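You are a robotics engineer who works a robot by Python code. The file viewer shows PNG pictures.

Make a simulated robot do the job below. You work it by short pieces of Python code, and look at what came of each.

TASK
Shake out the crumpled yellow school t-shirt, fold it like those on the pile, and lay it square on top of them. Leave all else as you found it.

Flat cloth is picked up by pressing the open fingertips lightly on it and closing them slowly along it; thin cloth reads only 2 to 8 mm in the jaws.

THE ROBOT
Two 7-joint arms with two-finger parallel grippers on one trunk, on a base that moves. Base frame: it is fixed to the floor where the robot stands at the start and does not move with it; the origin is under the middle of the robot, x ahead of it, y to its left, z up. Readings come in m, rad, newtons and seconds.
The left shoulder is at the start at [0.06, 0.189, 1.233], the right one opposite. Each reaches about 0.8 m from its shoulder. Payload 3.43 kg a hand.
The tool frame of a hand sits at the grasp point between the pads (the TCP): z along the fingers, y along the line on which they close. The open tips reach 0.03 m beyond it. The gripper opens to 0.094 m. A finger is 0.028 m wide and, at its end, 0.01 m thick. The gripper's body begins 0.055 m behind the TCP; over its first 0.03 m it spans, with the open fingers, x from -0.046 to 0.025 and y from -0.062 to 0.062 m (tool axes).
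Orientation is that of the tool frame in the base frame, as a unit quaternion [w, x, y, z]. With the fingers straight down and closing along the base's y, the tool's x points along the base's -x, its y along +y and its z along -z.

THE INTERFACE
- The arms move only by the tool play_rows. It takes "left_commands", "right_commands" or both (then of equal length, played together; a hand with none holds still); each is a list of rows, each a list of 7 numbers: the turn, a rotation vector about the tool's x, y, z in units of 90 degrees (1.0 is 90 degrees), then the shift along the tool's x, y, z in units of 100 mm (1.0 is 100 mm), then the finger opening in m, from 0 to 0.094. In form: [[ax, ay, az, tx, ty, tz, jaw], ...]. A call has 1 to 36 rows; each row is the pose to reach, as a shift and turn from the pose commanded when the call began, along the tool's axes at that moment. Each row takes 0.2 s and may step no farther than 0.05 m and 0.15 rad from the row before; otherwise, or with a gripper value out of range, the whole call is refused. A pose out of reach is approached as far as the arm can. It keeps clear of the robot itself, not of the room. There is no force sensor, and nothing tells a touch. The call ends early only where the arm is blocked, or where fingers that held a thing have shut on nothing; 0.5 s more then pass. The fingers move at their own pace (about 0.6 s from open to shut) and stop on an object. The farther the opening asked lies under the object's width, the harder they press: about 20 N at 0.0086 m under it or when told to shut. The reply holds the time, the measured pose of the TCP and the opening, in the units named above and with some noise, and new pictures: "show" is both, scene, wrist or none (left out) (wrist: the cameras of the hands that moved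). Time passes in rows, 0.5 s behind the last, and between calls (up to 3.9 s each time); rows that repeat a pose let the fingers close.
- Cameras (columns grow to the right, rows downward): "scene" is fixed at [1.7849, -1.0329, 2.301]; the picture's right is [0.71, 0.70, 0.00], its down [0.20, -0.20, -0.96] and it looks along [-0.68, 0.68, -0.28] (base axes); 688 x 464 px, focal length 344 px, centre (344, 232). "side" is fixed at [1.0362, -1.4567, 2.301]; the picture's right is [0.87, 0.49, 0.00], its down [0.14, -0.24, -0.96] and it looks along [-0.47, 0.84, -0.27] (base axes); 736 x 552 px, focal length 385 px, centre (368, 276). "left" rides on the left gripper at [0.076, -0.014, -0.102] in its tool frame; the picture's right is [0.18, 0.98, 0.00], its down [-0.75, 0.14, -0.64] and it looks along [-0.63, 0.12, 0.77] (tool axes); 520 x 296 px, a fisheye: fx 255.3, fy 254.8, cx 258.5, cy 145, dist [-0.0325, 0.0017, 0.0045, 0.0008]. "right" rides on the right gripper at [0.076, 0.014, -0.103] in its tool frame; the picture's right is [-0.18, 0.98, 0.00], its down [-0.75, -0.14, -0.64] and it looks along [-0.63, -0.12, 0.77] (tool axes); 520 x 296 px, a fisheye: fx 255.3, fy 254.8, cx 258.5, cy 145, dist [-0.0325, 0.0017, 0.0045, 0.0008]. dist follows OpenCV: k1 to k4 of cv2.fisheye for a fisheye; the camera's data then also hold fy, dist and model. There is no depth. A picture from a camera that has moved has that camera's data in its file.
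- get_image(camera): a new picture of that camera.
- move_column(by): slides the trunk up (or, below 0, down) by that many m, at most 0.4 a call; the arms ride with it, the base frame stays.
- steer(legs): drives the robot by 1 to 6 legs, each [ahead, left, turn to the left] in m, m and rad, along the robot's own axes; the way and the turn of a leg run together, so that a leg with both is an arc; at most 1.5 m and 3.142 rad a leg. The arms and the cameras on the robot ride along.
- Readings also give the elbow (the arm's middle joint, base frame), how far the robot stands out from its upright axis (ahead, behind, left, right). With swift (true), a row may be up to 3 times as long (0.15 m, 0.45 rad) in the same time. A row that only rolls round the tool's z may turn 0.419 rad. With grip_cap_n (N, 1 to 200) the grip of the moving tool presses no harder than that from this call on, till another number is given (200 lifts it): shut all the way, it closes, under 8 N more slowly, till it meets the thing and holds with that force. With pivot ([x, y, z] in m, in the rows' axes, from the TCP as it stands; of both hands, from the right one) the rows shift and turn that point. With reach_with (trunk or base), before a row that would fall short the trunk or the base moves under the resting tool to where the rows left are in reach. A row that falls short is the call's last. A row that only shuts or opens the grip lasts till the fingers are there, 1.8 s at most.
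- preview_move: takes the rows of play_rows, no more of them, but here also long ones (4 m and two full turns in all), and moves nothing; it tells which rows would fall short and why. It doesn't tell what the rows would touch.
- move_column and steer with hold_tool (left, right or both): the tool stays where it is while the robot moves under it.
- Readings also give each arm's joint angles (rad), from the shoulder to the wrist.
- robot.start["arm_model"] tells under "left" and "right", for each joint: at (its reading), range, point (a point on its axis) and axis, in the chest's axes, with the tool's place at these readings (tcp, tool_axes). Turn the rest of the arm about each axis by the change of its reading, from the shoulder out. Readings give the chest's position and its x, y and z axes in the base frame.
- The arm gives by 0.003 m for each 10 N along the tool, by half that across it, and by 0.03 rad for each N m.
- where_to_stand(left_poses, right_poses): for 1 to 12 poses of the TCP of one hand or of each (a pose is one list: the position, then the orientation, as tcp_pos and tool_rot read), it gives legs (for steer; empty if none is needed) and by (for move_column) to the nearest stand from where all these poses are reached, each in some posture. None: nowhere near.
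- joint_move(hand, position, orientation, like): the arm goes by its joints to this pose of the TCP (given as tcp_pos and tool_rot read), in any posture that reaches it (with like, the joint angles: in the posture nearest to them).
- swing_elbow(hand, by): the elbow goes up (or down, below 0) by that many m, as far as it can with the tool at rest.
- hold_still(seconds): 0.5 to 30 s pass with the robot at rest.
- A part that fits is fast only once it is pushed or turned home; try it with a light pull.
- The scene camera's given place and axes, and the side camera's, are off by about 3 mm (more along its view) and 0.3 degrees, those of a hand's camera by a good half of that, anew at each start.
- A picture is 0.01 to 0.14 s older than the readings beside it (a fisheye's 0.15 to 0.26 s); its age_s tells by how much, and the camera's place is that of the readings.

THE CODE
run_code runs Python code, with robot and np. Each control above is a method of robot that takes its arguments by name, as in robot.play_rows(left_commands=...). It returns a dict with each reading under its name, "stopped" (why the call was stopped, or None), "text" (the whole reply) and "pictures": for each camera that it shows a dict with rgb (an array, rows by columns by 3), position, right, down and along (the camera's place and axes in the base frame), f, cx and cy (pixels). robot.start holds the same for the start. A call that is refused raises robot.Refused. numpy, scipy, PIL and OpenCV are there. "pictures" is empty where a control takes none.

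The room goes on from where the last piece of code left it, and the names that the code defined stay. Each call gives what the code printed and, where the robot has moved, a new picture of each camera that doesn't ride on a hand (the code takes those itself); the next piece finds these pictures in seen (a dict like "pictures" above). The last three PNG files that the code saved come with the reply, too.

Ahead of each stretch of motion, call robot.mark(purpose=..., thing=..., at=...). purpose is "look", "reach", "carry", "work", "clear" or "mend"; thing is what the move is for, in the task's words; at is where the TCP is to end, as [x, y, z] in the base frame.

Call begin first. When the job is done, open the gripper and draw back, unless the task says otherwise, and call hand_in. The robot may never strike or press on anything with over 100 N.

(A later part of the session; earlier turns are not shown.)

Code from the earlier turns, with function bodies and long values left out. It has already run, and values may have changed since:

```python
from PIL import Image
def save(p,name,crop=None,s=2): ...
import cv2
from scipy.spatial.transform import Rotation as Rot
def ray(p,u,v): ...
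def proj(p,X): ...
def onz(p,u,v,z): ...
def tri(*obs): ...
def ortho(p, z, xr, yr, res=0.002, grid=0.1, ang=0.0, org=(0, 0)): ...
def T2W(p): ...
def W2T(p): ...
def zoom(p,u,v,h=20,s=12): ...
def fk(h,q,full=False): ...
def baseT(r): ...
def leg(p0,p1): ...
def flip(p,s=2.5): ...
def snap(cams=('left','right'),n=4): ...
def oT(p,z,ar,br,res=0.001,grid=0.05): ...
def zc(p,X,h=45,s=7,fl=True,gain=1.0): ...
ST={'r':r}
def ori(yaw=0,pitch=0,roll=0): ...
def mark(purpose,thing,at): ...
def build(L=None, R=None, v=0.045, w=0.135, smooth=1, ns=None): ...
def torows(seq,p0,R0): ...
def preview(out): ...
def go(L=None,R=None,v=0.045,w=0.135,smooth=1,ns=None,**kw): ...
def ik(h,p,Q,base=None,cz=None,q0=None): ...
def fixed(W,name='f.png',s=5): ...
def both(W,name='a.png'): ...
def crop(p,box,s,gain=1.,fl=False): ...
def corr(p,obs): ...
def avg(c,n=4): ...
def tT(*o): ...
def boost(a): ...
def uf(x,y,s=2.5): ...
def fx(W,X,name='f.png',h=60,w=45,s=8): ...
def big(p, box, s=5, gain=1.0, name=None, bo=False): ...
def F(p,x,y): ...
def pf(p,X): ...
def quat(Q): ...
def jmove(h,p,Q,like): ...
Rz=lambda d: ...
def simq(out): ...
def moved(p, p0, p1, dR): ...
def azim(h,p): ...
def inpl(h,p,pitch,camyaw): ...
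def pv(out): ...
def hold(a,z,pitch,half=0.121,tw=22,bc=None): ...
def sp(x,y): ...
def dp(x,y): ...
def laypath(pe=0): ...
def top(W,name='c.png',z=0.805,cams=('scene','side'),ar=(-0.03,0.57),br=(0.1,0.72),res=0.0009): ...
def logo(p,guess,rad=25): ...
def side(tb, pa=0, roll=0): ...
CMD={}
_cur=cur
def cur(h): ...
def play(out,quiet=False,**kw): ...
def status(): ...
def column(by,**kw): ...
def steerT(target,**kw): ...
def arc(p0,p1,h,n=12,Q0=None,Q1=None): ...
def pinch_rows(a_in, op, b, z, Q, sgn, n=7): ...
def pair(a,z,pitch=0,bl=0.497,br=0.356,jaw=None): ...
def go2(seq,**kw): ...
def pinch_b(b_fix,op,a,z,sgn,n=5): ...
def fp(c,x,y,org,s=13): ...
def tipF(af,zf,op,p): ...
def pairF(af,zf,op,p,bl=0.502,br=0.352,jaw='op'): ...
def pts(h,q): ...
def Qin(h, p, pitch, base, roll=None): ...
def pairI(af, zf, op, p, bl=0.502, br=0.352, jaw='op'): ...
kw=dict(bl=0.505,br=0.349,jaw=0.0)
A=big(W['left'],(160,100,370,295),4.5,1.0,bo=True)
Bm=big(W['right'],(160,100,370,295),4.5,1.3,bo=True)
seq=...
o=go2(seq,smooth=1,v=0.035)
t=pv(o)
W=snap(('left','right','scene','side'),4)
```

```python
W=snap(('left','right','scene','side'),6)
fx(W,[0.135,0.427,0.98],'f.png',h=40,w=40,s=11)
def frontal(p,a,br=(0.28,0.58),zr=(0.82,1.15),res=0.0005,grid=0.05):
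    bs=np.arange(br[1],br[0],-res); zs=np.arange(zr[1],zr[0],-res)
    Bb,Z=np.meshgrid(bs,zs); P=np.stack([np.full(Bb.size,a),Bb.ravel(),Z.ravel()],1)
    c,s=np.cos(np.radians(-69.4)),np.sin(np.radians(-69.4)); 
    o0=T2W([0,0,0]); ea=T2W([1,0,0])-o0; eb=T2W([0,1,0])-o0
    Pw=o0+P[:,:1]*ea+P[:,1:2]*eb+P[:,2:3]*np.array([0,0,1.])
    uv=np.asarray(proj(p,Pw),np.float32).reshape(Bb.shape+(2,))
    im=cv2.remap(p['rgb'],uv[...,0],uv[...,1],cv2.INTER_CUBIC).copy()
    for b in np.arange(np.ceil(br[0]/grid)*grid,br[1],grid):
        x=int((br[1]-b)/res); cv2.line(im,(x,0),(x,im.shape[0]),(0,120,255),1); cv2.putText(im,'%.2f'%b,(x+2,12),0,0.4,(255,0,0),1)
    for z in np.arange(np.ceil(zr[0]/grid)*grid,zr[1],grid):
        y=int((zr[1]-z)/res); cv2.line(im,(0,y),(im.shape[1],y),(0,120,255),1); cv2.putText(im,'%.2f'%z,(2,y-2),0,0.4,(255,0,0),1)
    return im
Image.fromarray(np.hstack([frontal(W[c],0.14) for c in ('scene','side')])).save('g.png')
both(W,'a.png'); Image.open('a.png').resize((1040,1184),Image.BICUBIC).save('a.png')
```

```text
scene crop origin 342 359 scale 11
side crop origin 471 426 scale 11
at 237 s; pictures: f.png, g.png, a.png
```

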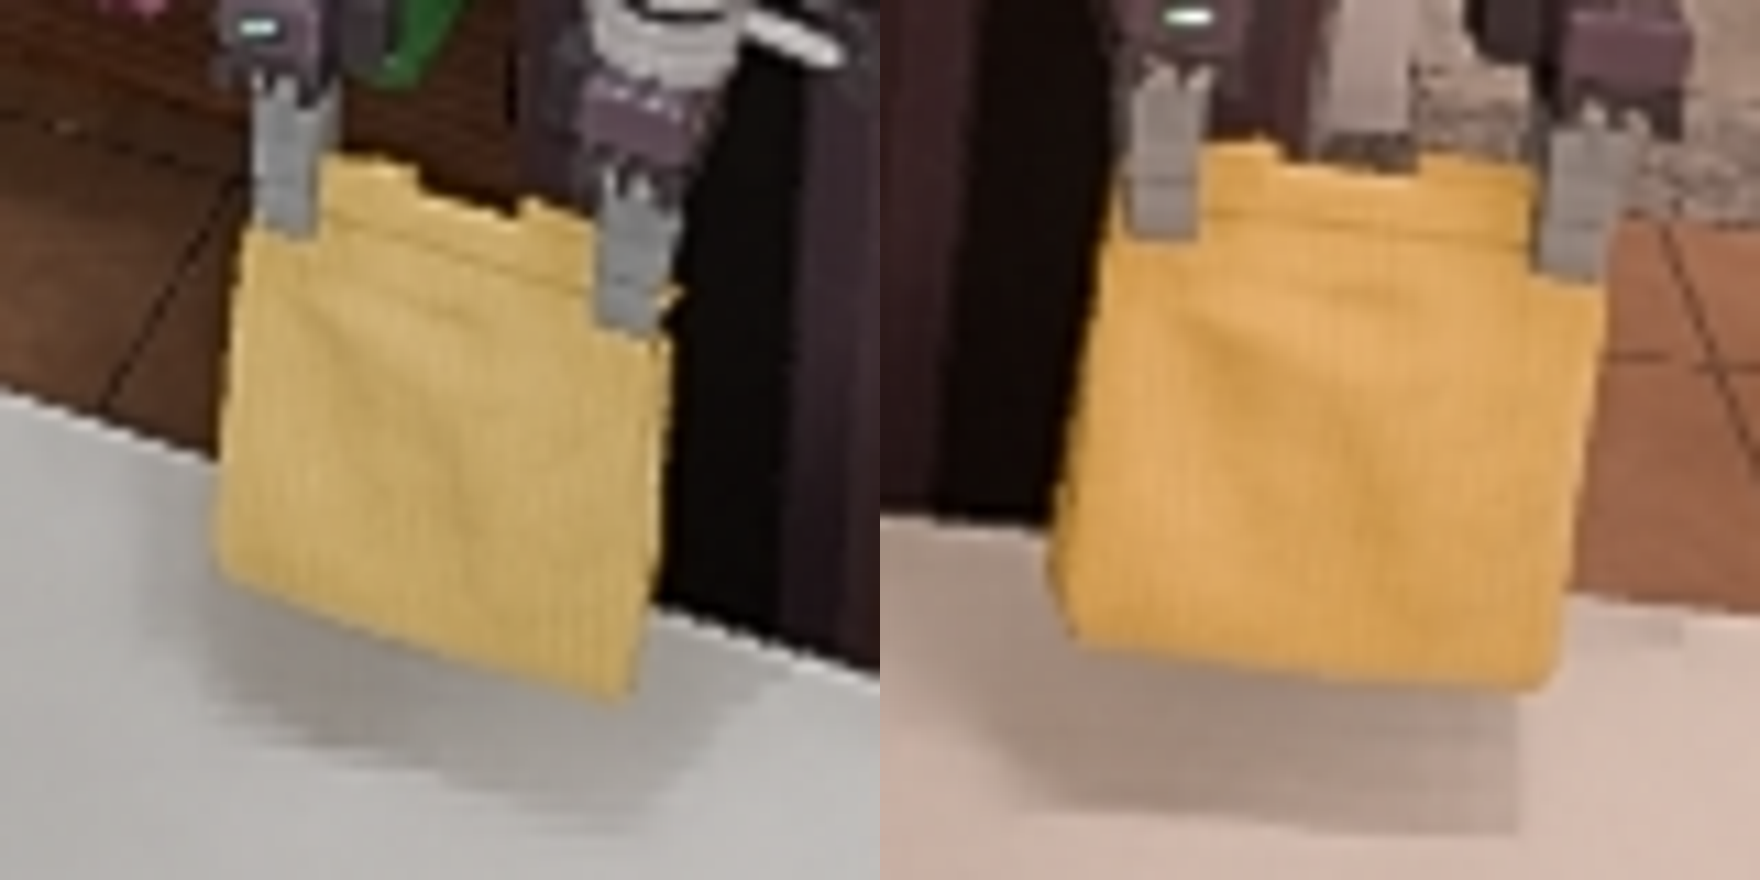

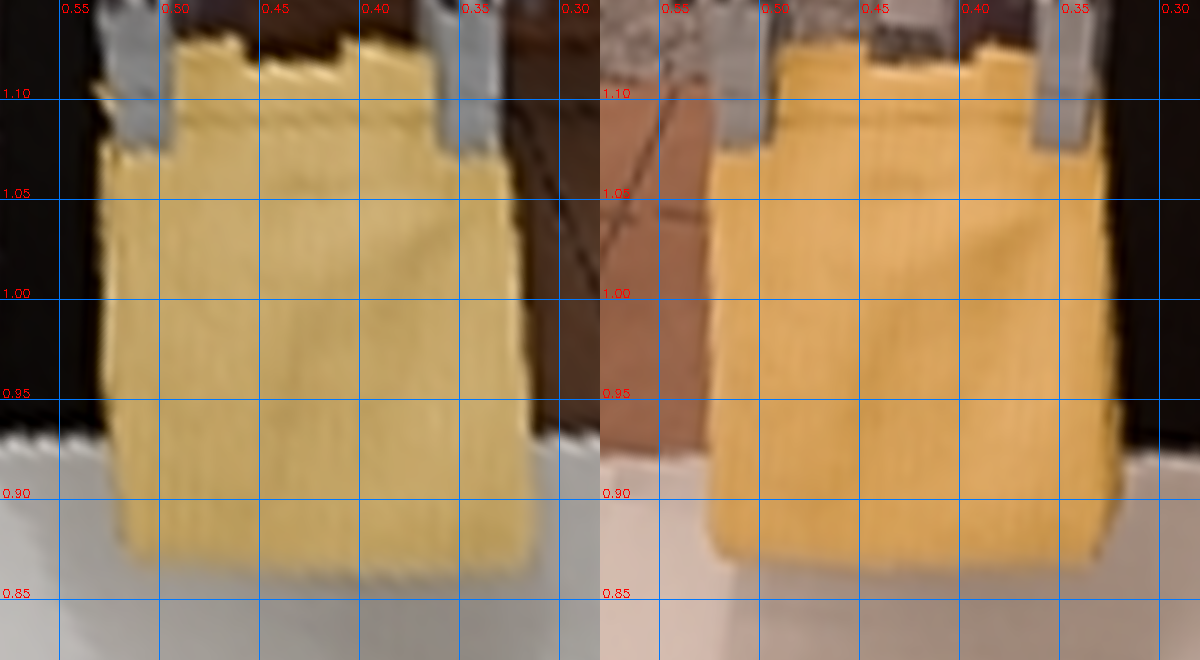

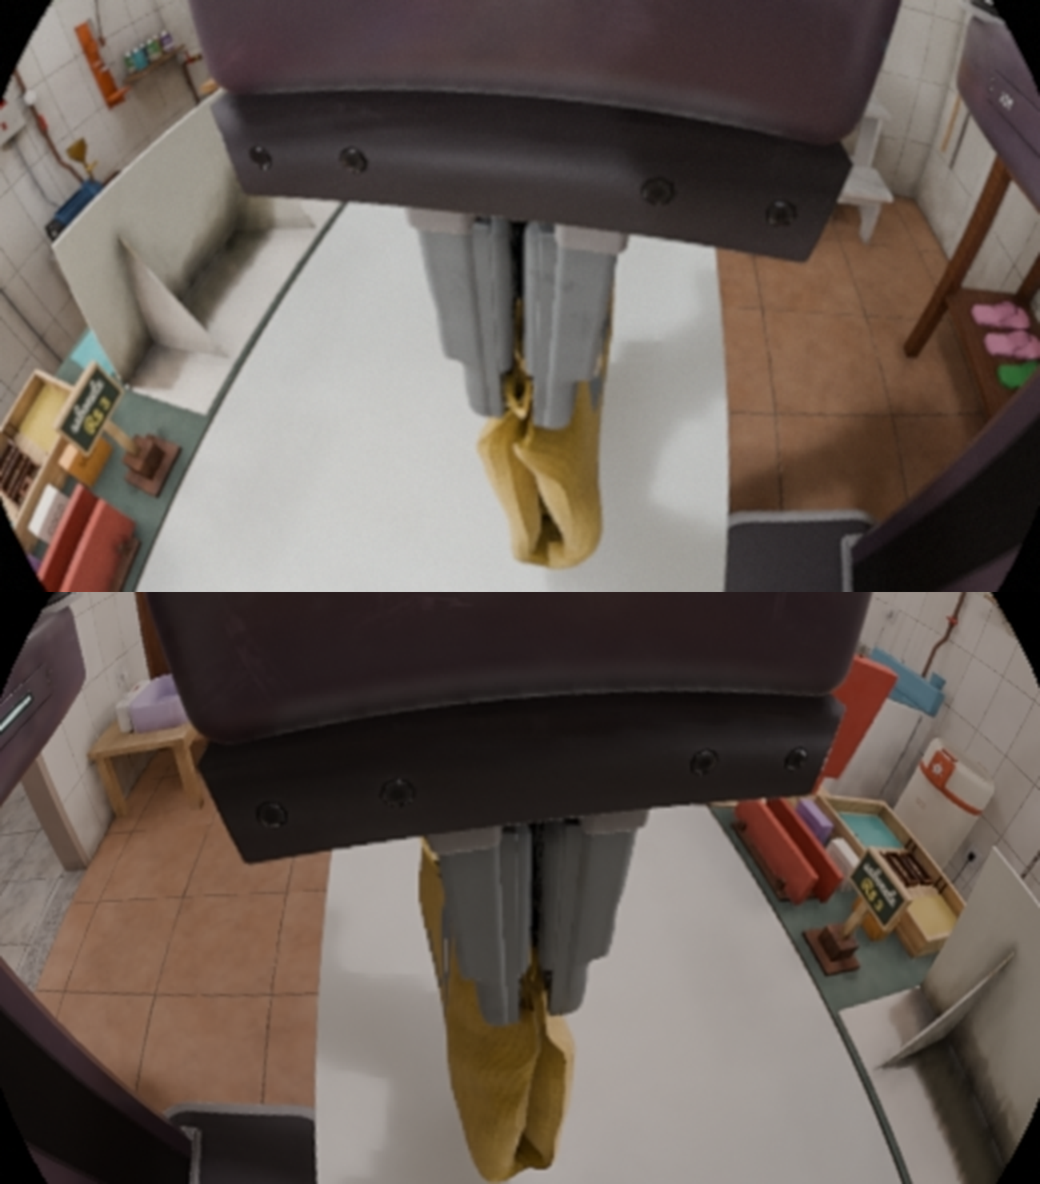

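```python
mark('carry','folded t-shirt to the pile',[0.127,1.049,1.124])
r=play(go2([pairI(0.135,1.095,0.008,8,**kw)],smooth=0),quiet=True)
r=steerT([-0.285,0.967,0.0])
print(r['text'][-120:])
W=snap(('left','right','scene','side'),6)
both(W,'a.png'); Image.open('a.png').resize((1040,1184),Image.BICUBIC).save('a.png')
top(W,'c.png',z=0.858,cams=('left','right'),ar=(0.03,0.5),br=(0.78,1.16),res=0.0005)
```

```text
t 241.4 stopped None base [-0.2865  0.9704  0.0023] chest z 1.268
  left [0.1285 1.0529 1.124 ] cmd None z [ 0.13 -0.04 -0.99] y [0.99 0.01 0.13] w 0.0076 q [-0.3   0.24  0.39  1.9   0.    0.47 -1.28]
  right [0.1302 0.8945 1.1244] cmd None z [ 0.13  0.04 -0.99] y [-0.99 -0.   -0.13] w 0.0072 q [-0.3   0.31  0.27  1.97 -0.    0.45 -1.26]
ition: [1.2568, 0.7114, 1.268]
chest axes: [[0.3574, -0.934, -0.0016], [0.934, 0.3574, -0.0028], [0.0032, -0.0005, 1.0]]
at 242 s; pictures: scene, side, a.png, c.png
```

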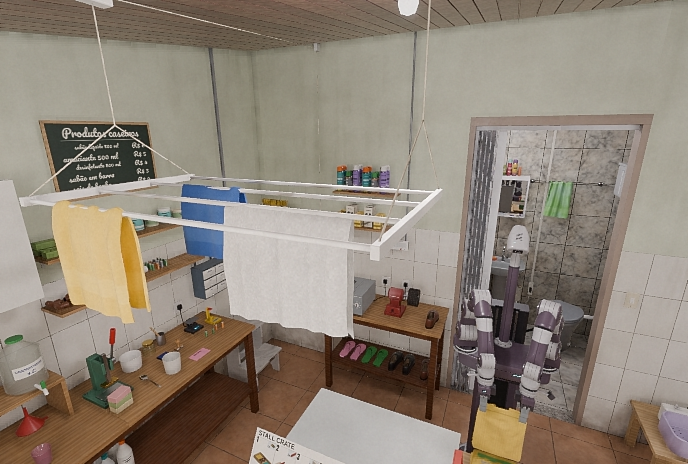

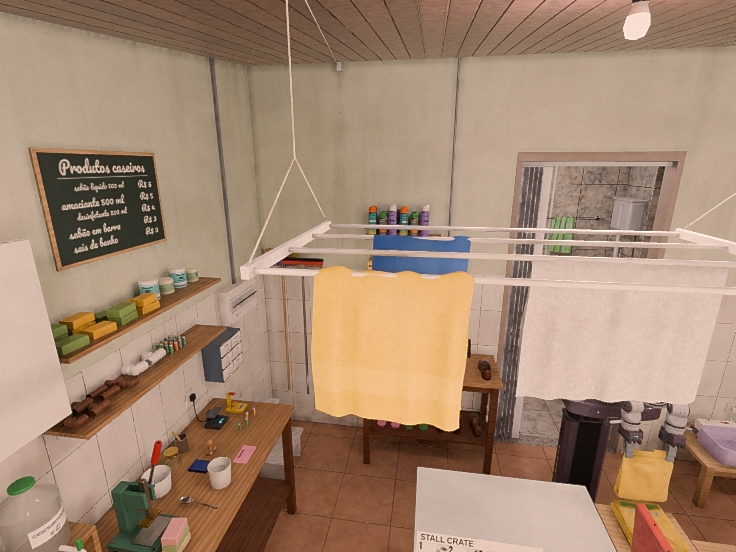

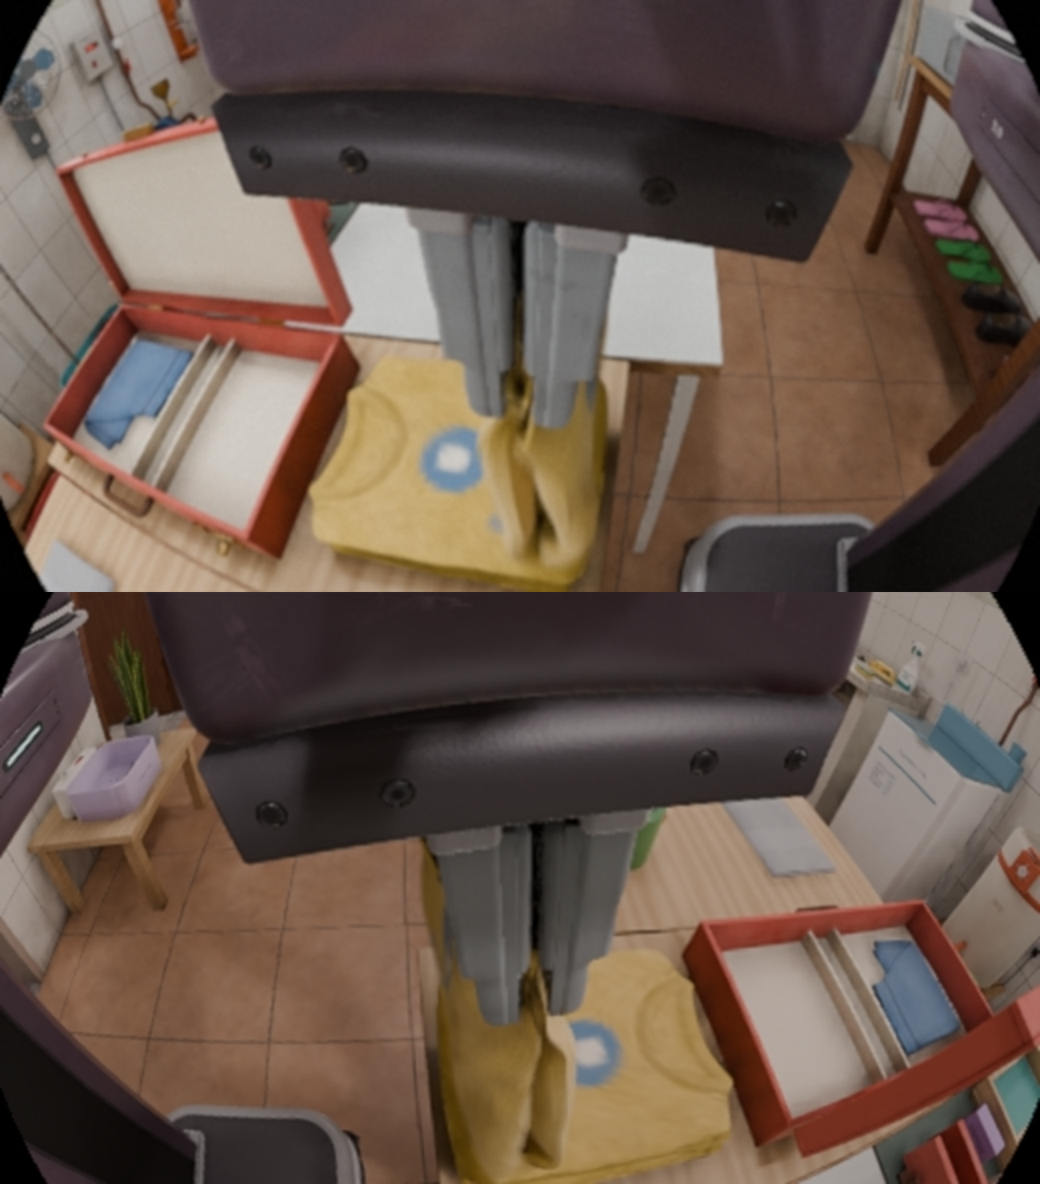

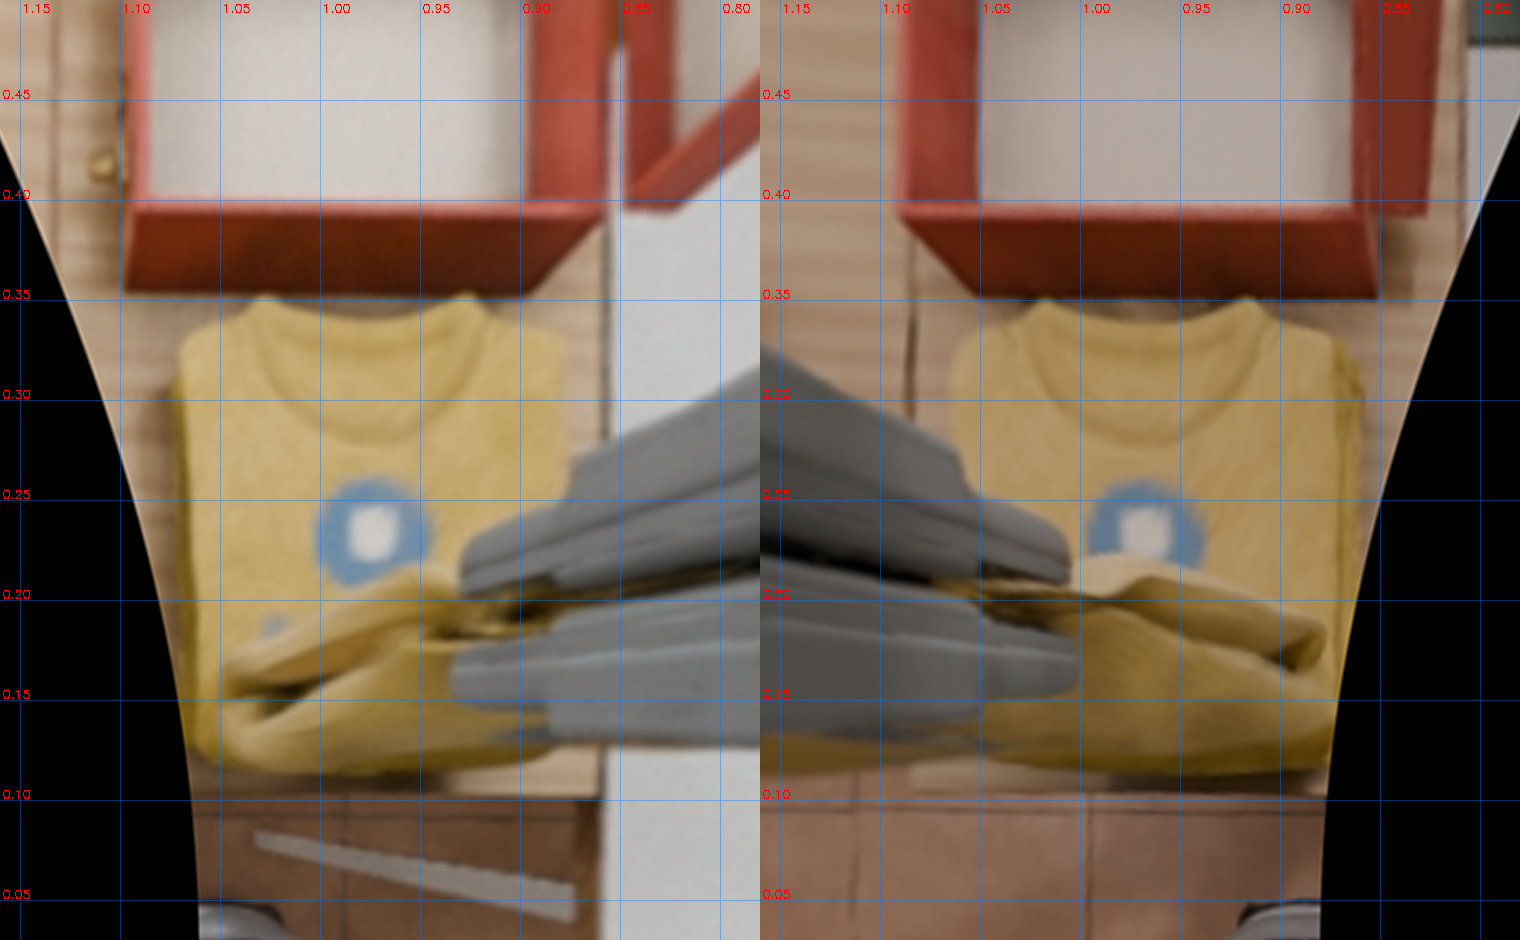

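```python
W=snap(('left','right','scene','side'),6); WP=W
for c in ('left','right'): print(c,W2T(W[c]['position']))
A=big(W['left'],(20,60,330,296),5,1.0,bo=True,name='a.png')
A=big(W['right'],(200,130,520,296),5.5,1.2,bo=True,name='b.png')
top(W,'c.png',z=0.85,cams=('left','right'),ar=(0.08,0.42),br=(0.82,1.12),res=0.00035)
```

```text
left [0.1006 1.1317 1.2209]
right [0.1022 0.8105 1.2208]
at 242 s; pictures: a.png, b.png, c.png
```

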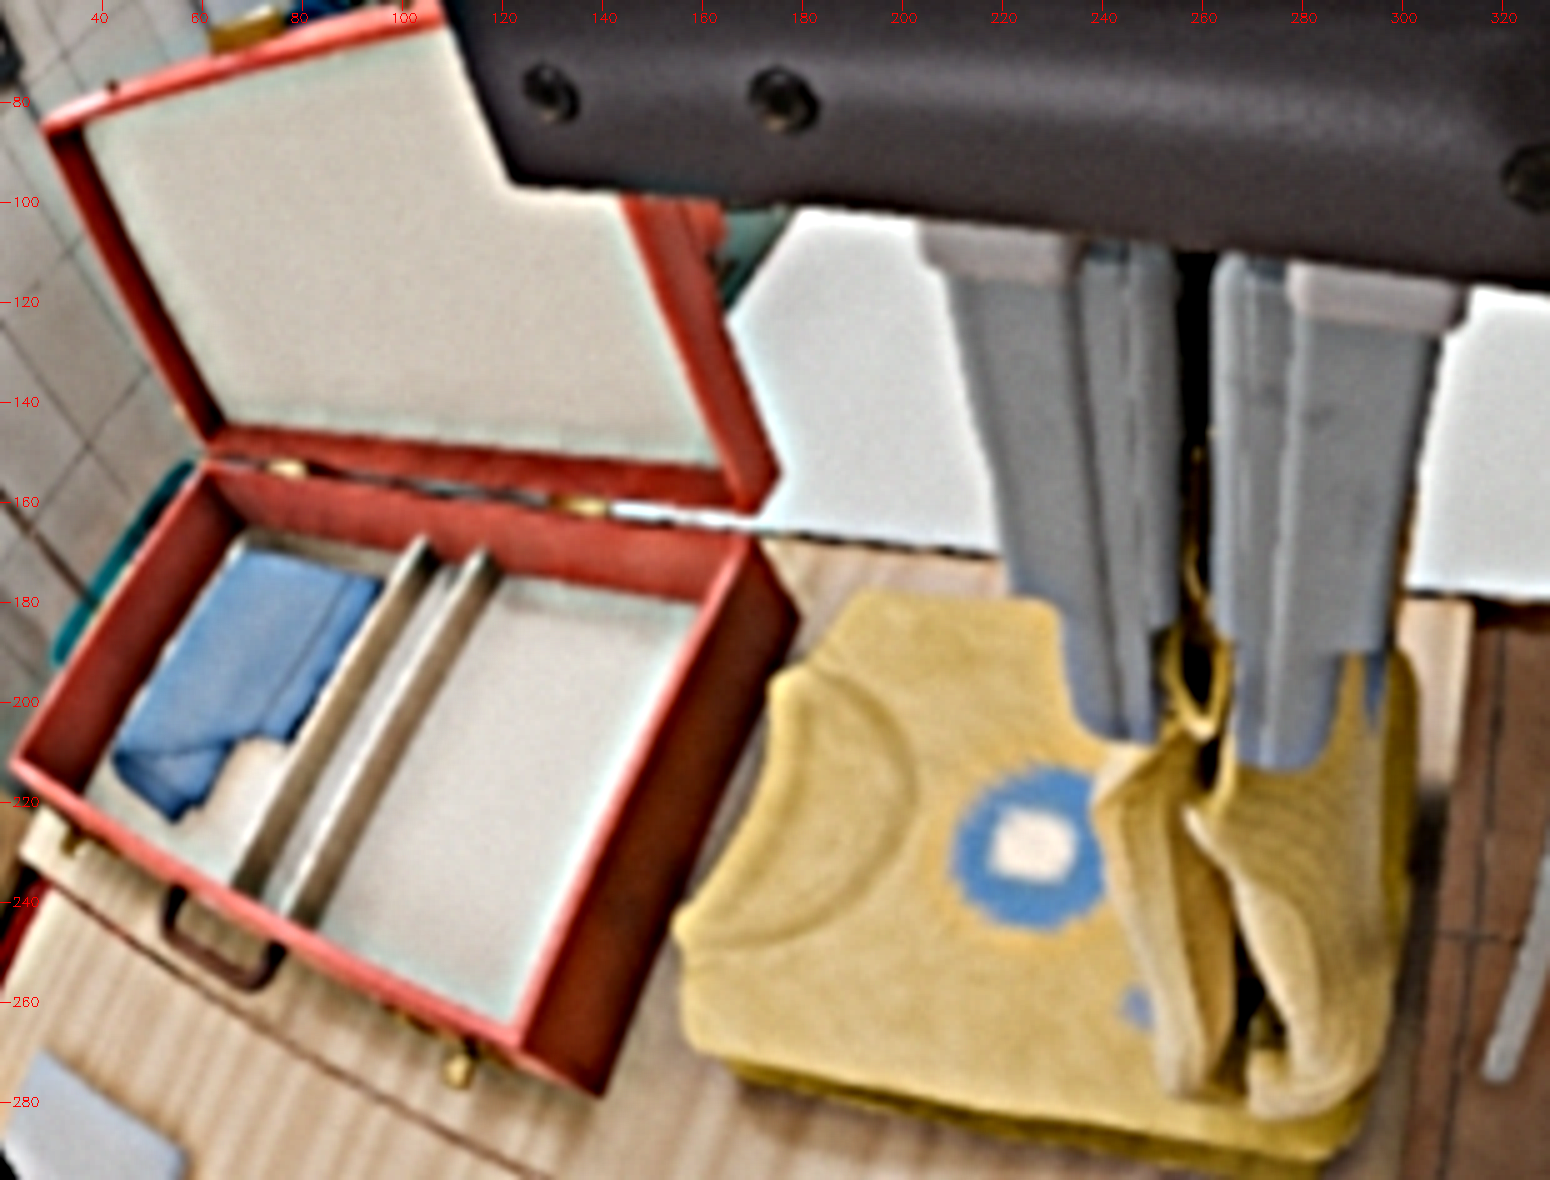

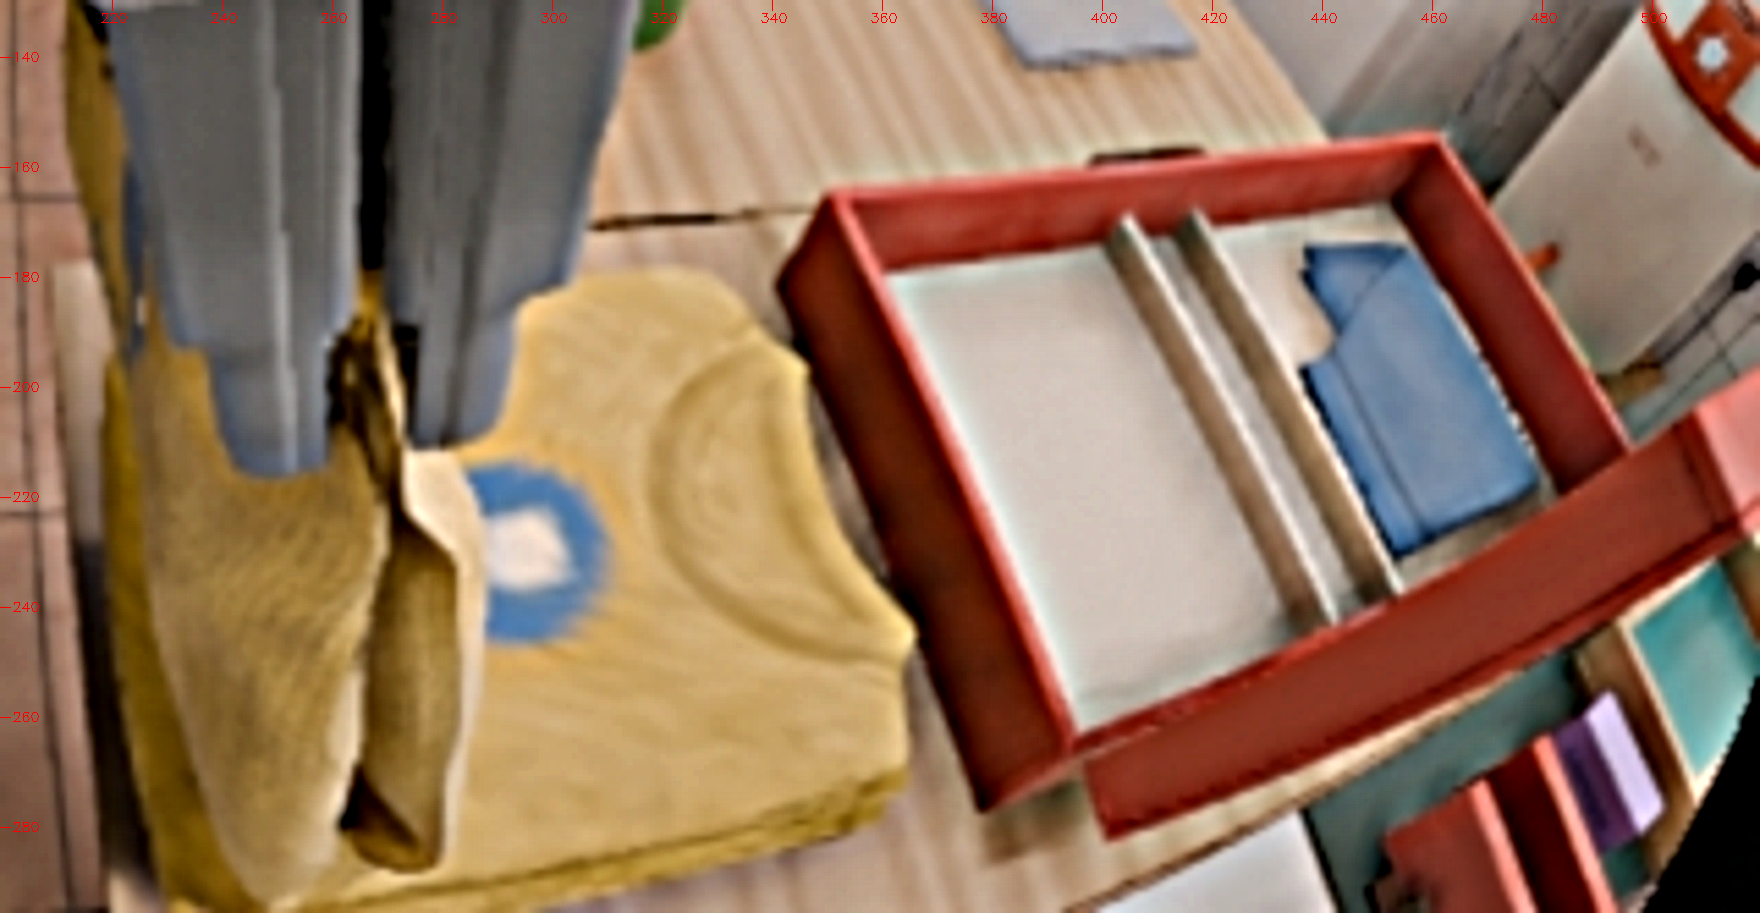

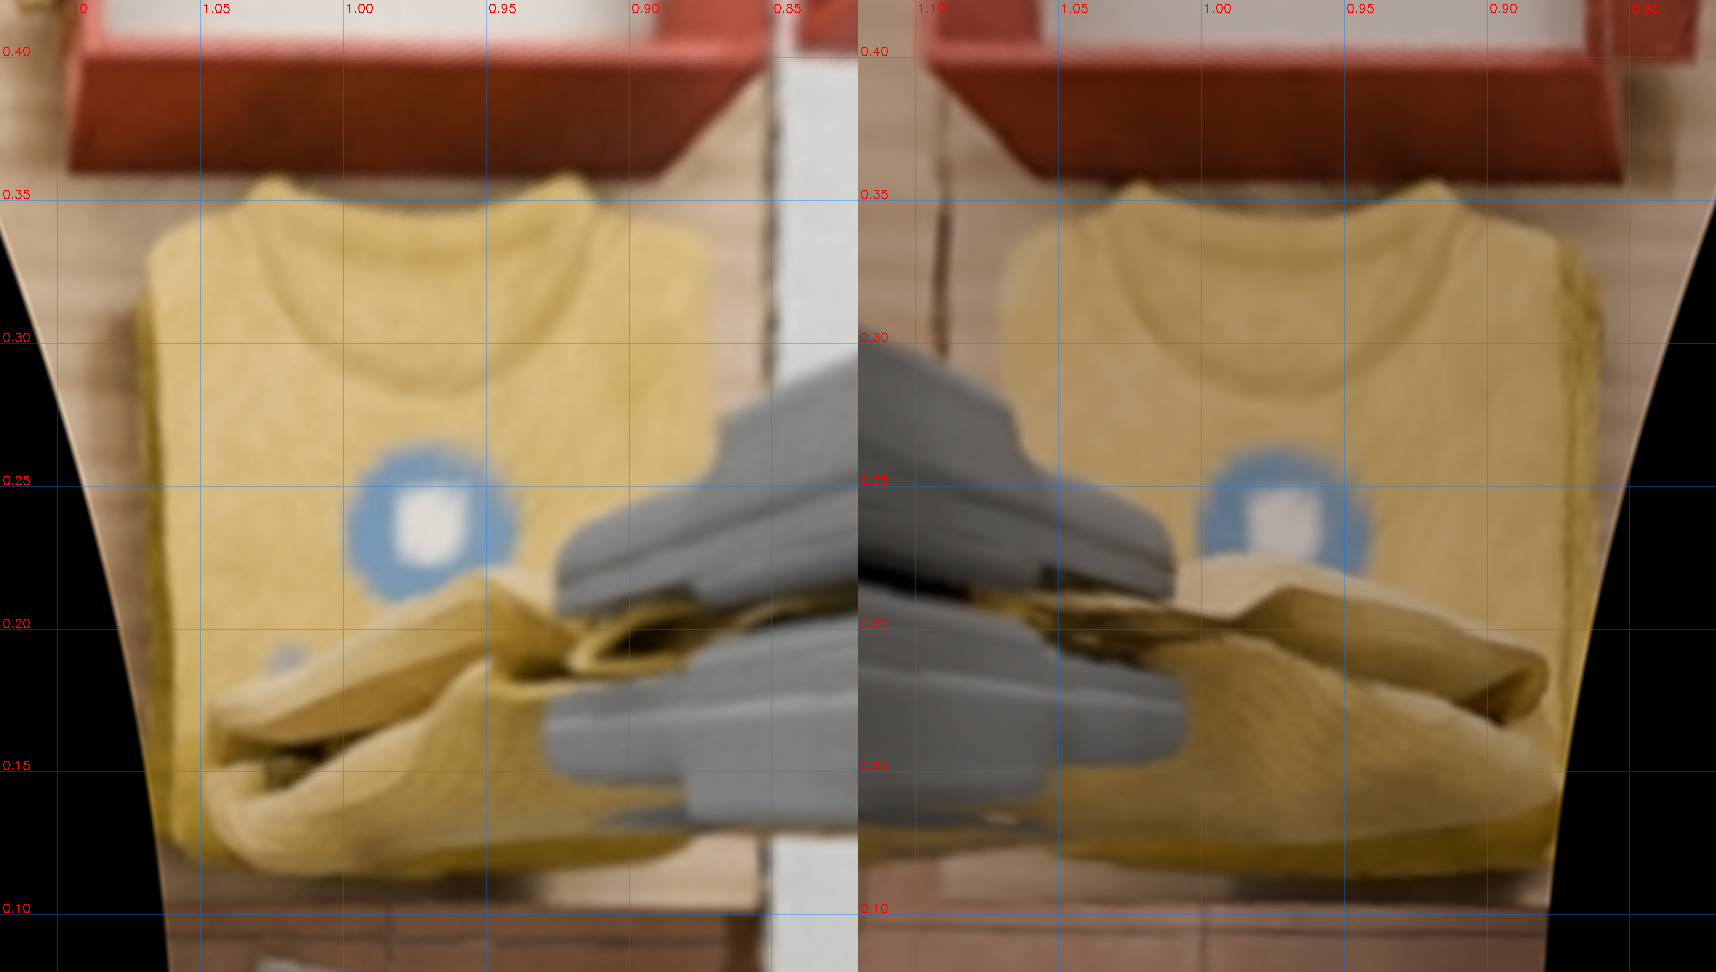

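```python
def onA(obs,a):
    o,d=ray(*obs); o=W2T(o); d=W2T(T2W([0,0,0])+d); return o+d*(a-o[0])/d[0]
def onZ(obs,z):
    o,d=ray(*obs); o=W2T(o); d=W2T(T2W([0,0,0])+d); return o+d*(z-o[2])/d[2]
def onB(obs,b):
    o,d=ray(*obs); o=W2T(o); d=W2T(T2W([0,0,0])+d); return o+d*(b-o[1])/d[1]
Lc,Rc=W['left'],W['right']
print('box corners',tT(F(Lc,123.5,268),F(Rc,351,164.5)),tT(F(Lc,170,166.5),F(Rc,394.5,266)),tT(F(Lc,139.5,279),F(Rc,341,182)))
print('lid base',tT(F(Lc,170.5,162),F(Rc,397,268)),tT(F(Lc,175.5,154),F(Rc,401,282)))
for xy in [(397,268),(450,239),(507,204),(516,224)]: print(xy,onA(F(Rc,*xy),0.395))
for xy in [(146,100),(156,100)]: print(xy,onA(F(Lc,*xy),0.395))
print('logo',tT(F(Lc,226,228.5),F(Rc,294.5,229.5)),'neck',tT(F(Lc,154.5,244),F(Rc,346,197)),tT(F(Lc,174.5,196),F(Rc,365.5,244.5)))
print('U left',[onZ(F(Lc,*xy),0.915) for xy in [(253,277),(277,283),(290,275)]])
print('U right',[onZ(F(Rc,*xy),0.915) for xy in [(280,286),(250,295),(240,287)]])
Image.fromarray(np.hstack([frontal(W[c],0.16,br=(0.82,1.12),zr=(0.82,1.17)) for c in ('scene','side')])).save('g.png')
```

```text
box corners (array([0.3928, 1.0893, 0.8602]), [0.0, 0.0]) (array([0.3899, 0.8598, 0.8608]), [0.0003, 0.0003]) (array([0.3958, 1.0911, 0.797 ]), [0.0011, 0.0011])
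lid base (array([0.388 , 0.8537, 0.8681]), [0.0006, 0.0006]) (array([0.3893, 0.8275, 0.8638]), [0.0008, 0.0008])
(397, 268) [0.395  0.8548 0.8585]
(450, 239) [0.395  0.8446 0.9913]
(507, 204) [0.395  0.8318 1.0922]
(516, 224) [0.395  0.8062 1.0901]
(146, 100) [0.395  0.8313 1.0102]
(156, 100) [0.395  0.8063 0.9914]
logo (array([0.2359, 0.9703, 0.8519]), [0.0003, 0.0003]) neck (array([0.3601, 1.0238, 0.8435]), [0.0008, 0.0008]) (array([0.3592, 0.9187, 0.8454]), [0.0005, 0.0005])
U left [array([0.1623, 1.0593, 0.915 ]), array([0.1322, 1.0626, 0.915 ]), array([0.1184, 1.0503, 0.915 ])]
U right [array([0.1757, 0.8682, 0.915 ]), array([0.138 , 0.8626, 0.915 ]), array([0.128 , 0.8744, 0.915 ])]
at 242 s; pictures: g.png
```

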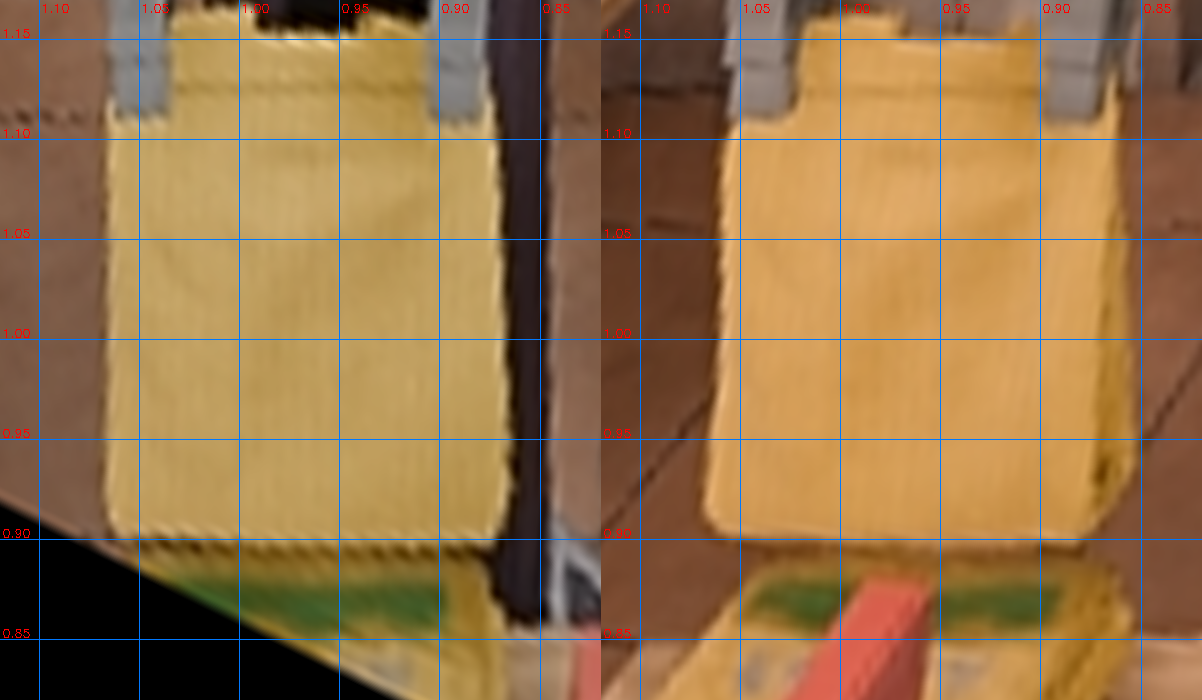

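```python
B=baseT(ST['r'])
def pairP(a,z,p,bc,op=0.0,mix=1.0,half=0.078,g=0.0):
    # a,z: midpoint between the fingertips; tilt p (mix=0 in the arm's plane, 1 about b)
    out=[]
    for h,s in (('left',1),('right',-1)):
        b=bc+s*half; Q0=Qin(h,[a,b,z],p,B); Q1=ori(0,p,-90*s); Q=Q0*Rot.from_rotvec((Q0.inv()*Q1).as_rotvec()*mix)
        out.append((np.array([a,b,z])-0.03*Q.apply([0,0,1]),Q,op))
    return tuple(out)
for h in ('left','right'):
    p,Q=cur(h); print(h,p+0.03*Q.apply([0,0,1]))
mark('carry','folded t-shirt onto the pile',[0.298,1.051,0.906])
seq=[pairP(0.112,1.085,8,0.976,mix=0.1),pairP(0.096,1.066,8,0.978,mix=0.2),pairP(0.094,1.048,8,0.978,mix=0.3),pairP(0.098,1.036,8,0.978,mix=0.4),pairP(0.115,1.030,8,0.978,mix=0.5),pairP(0.14,1.023,8,0.977,mix=0.6),pairP(0.175,1.005,8,0.977,mix=0.7)]
o=go2(seq,smooth=0,v=0.016)
t=pv(o); print(len(o['left']),t[-200:])
dm=min(np.linalg.norm(pts('left',ik('left',*l[:2])[0])-pts('right',ik('right',*r_[:2])[0]),axis=1).min() for l,r_ in zip(o['left'][::2],o['right'][::2])); print(dm)
if 'every row is in reach' in t and dm>0.135: r=play(o)
W=snap(('left','right','scene','side'),5)
both(W,'a.png'); Image.open('a.png').resize((1040,1184),Image.BICUBIC).save('a.png')
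top(W,'c.png',z=0.86,cams=('left','right'),ar=(0.05,0.42),br=(0.82,1.12),res=0.0004)
fx(W,[0.17,0.97,0.92],'f.png',h=45,w=45,s=10)
```

```text
left [0.1324 1.0516 1.0943]
right [0.1343 0.8956 1.0947]
14 every row is in reach
0.16021490615097522
t 246.1 stopped None base [-0.2865  0.9704  0.0023] chest z 1.2678
  left [0.1717 1.0532 1.0345] cmd [0.1709 1.0553 1.0347] z [ 0.14 -0.01 -0.99] y [ 0.99 -0.    0.14] w 0.0076 q [-0.27  0.53  0.45  1.7  -0.08  0.33 -1.23]
  right [0.1709 0.8965 1.0344] cmd [0.1709 0.8986 1.0347] z [ 0.13  0.02 -0.99] y [-0.99  0.   -0.13] w 0.0072 q [-0.3   0.59  0.34  1.76 -0.08  0.31 -1.19]
scene crop origin 451 407 scale 10
side crop origin 598 453 scale 10
at 246 s; pictures: scene, side, a.png, c.png, f.png
```

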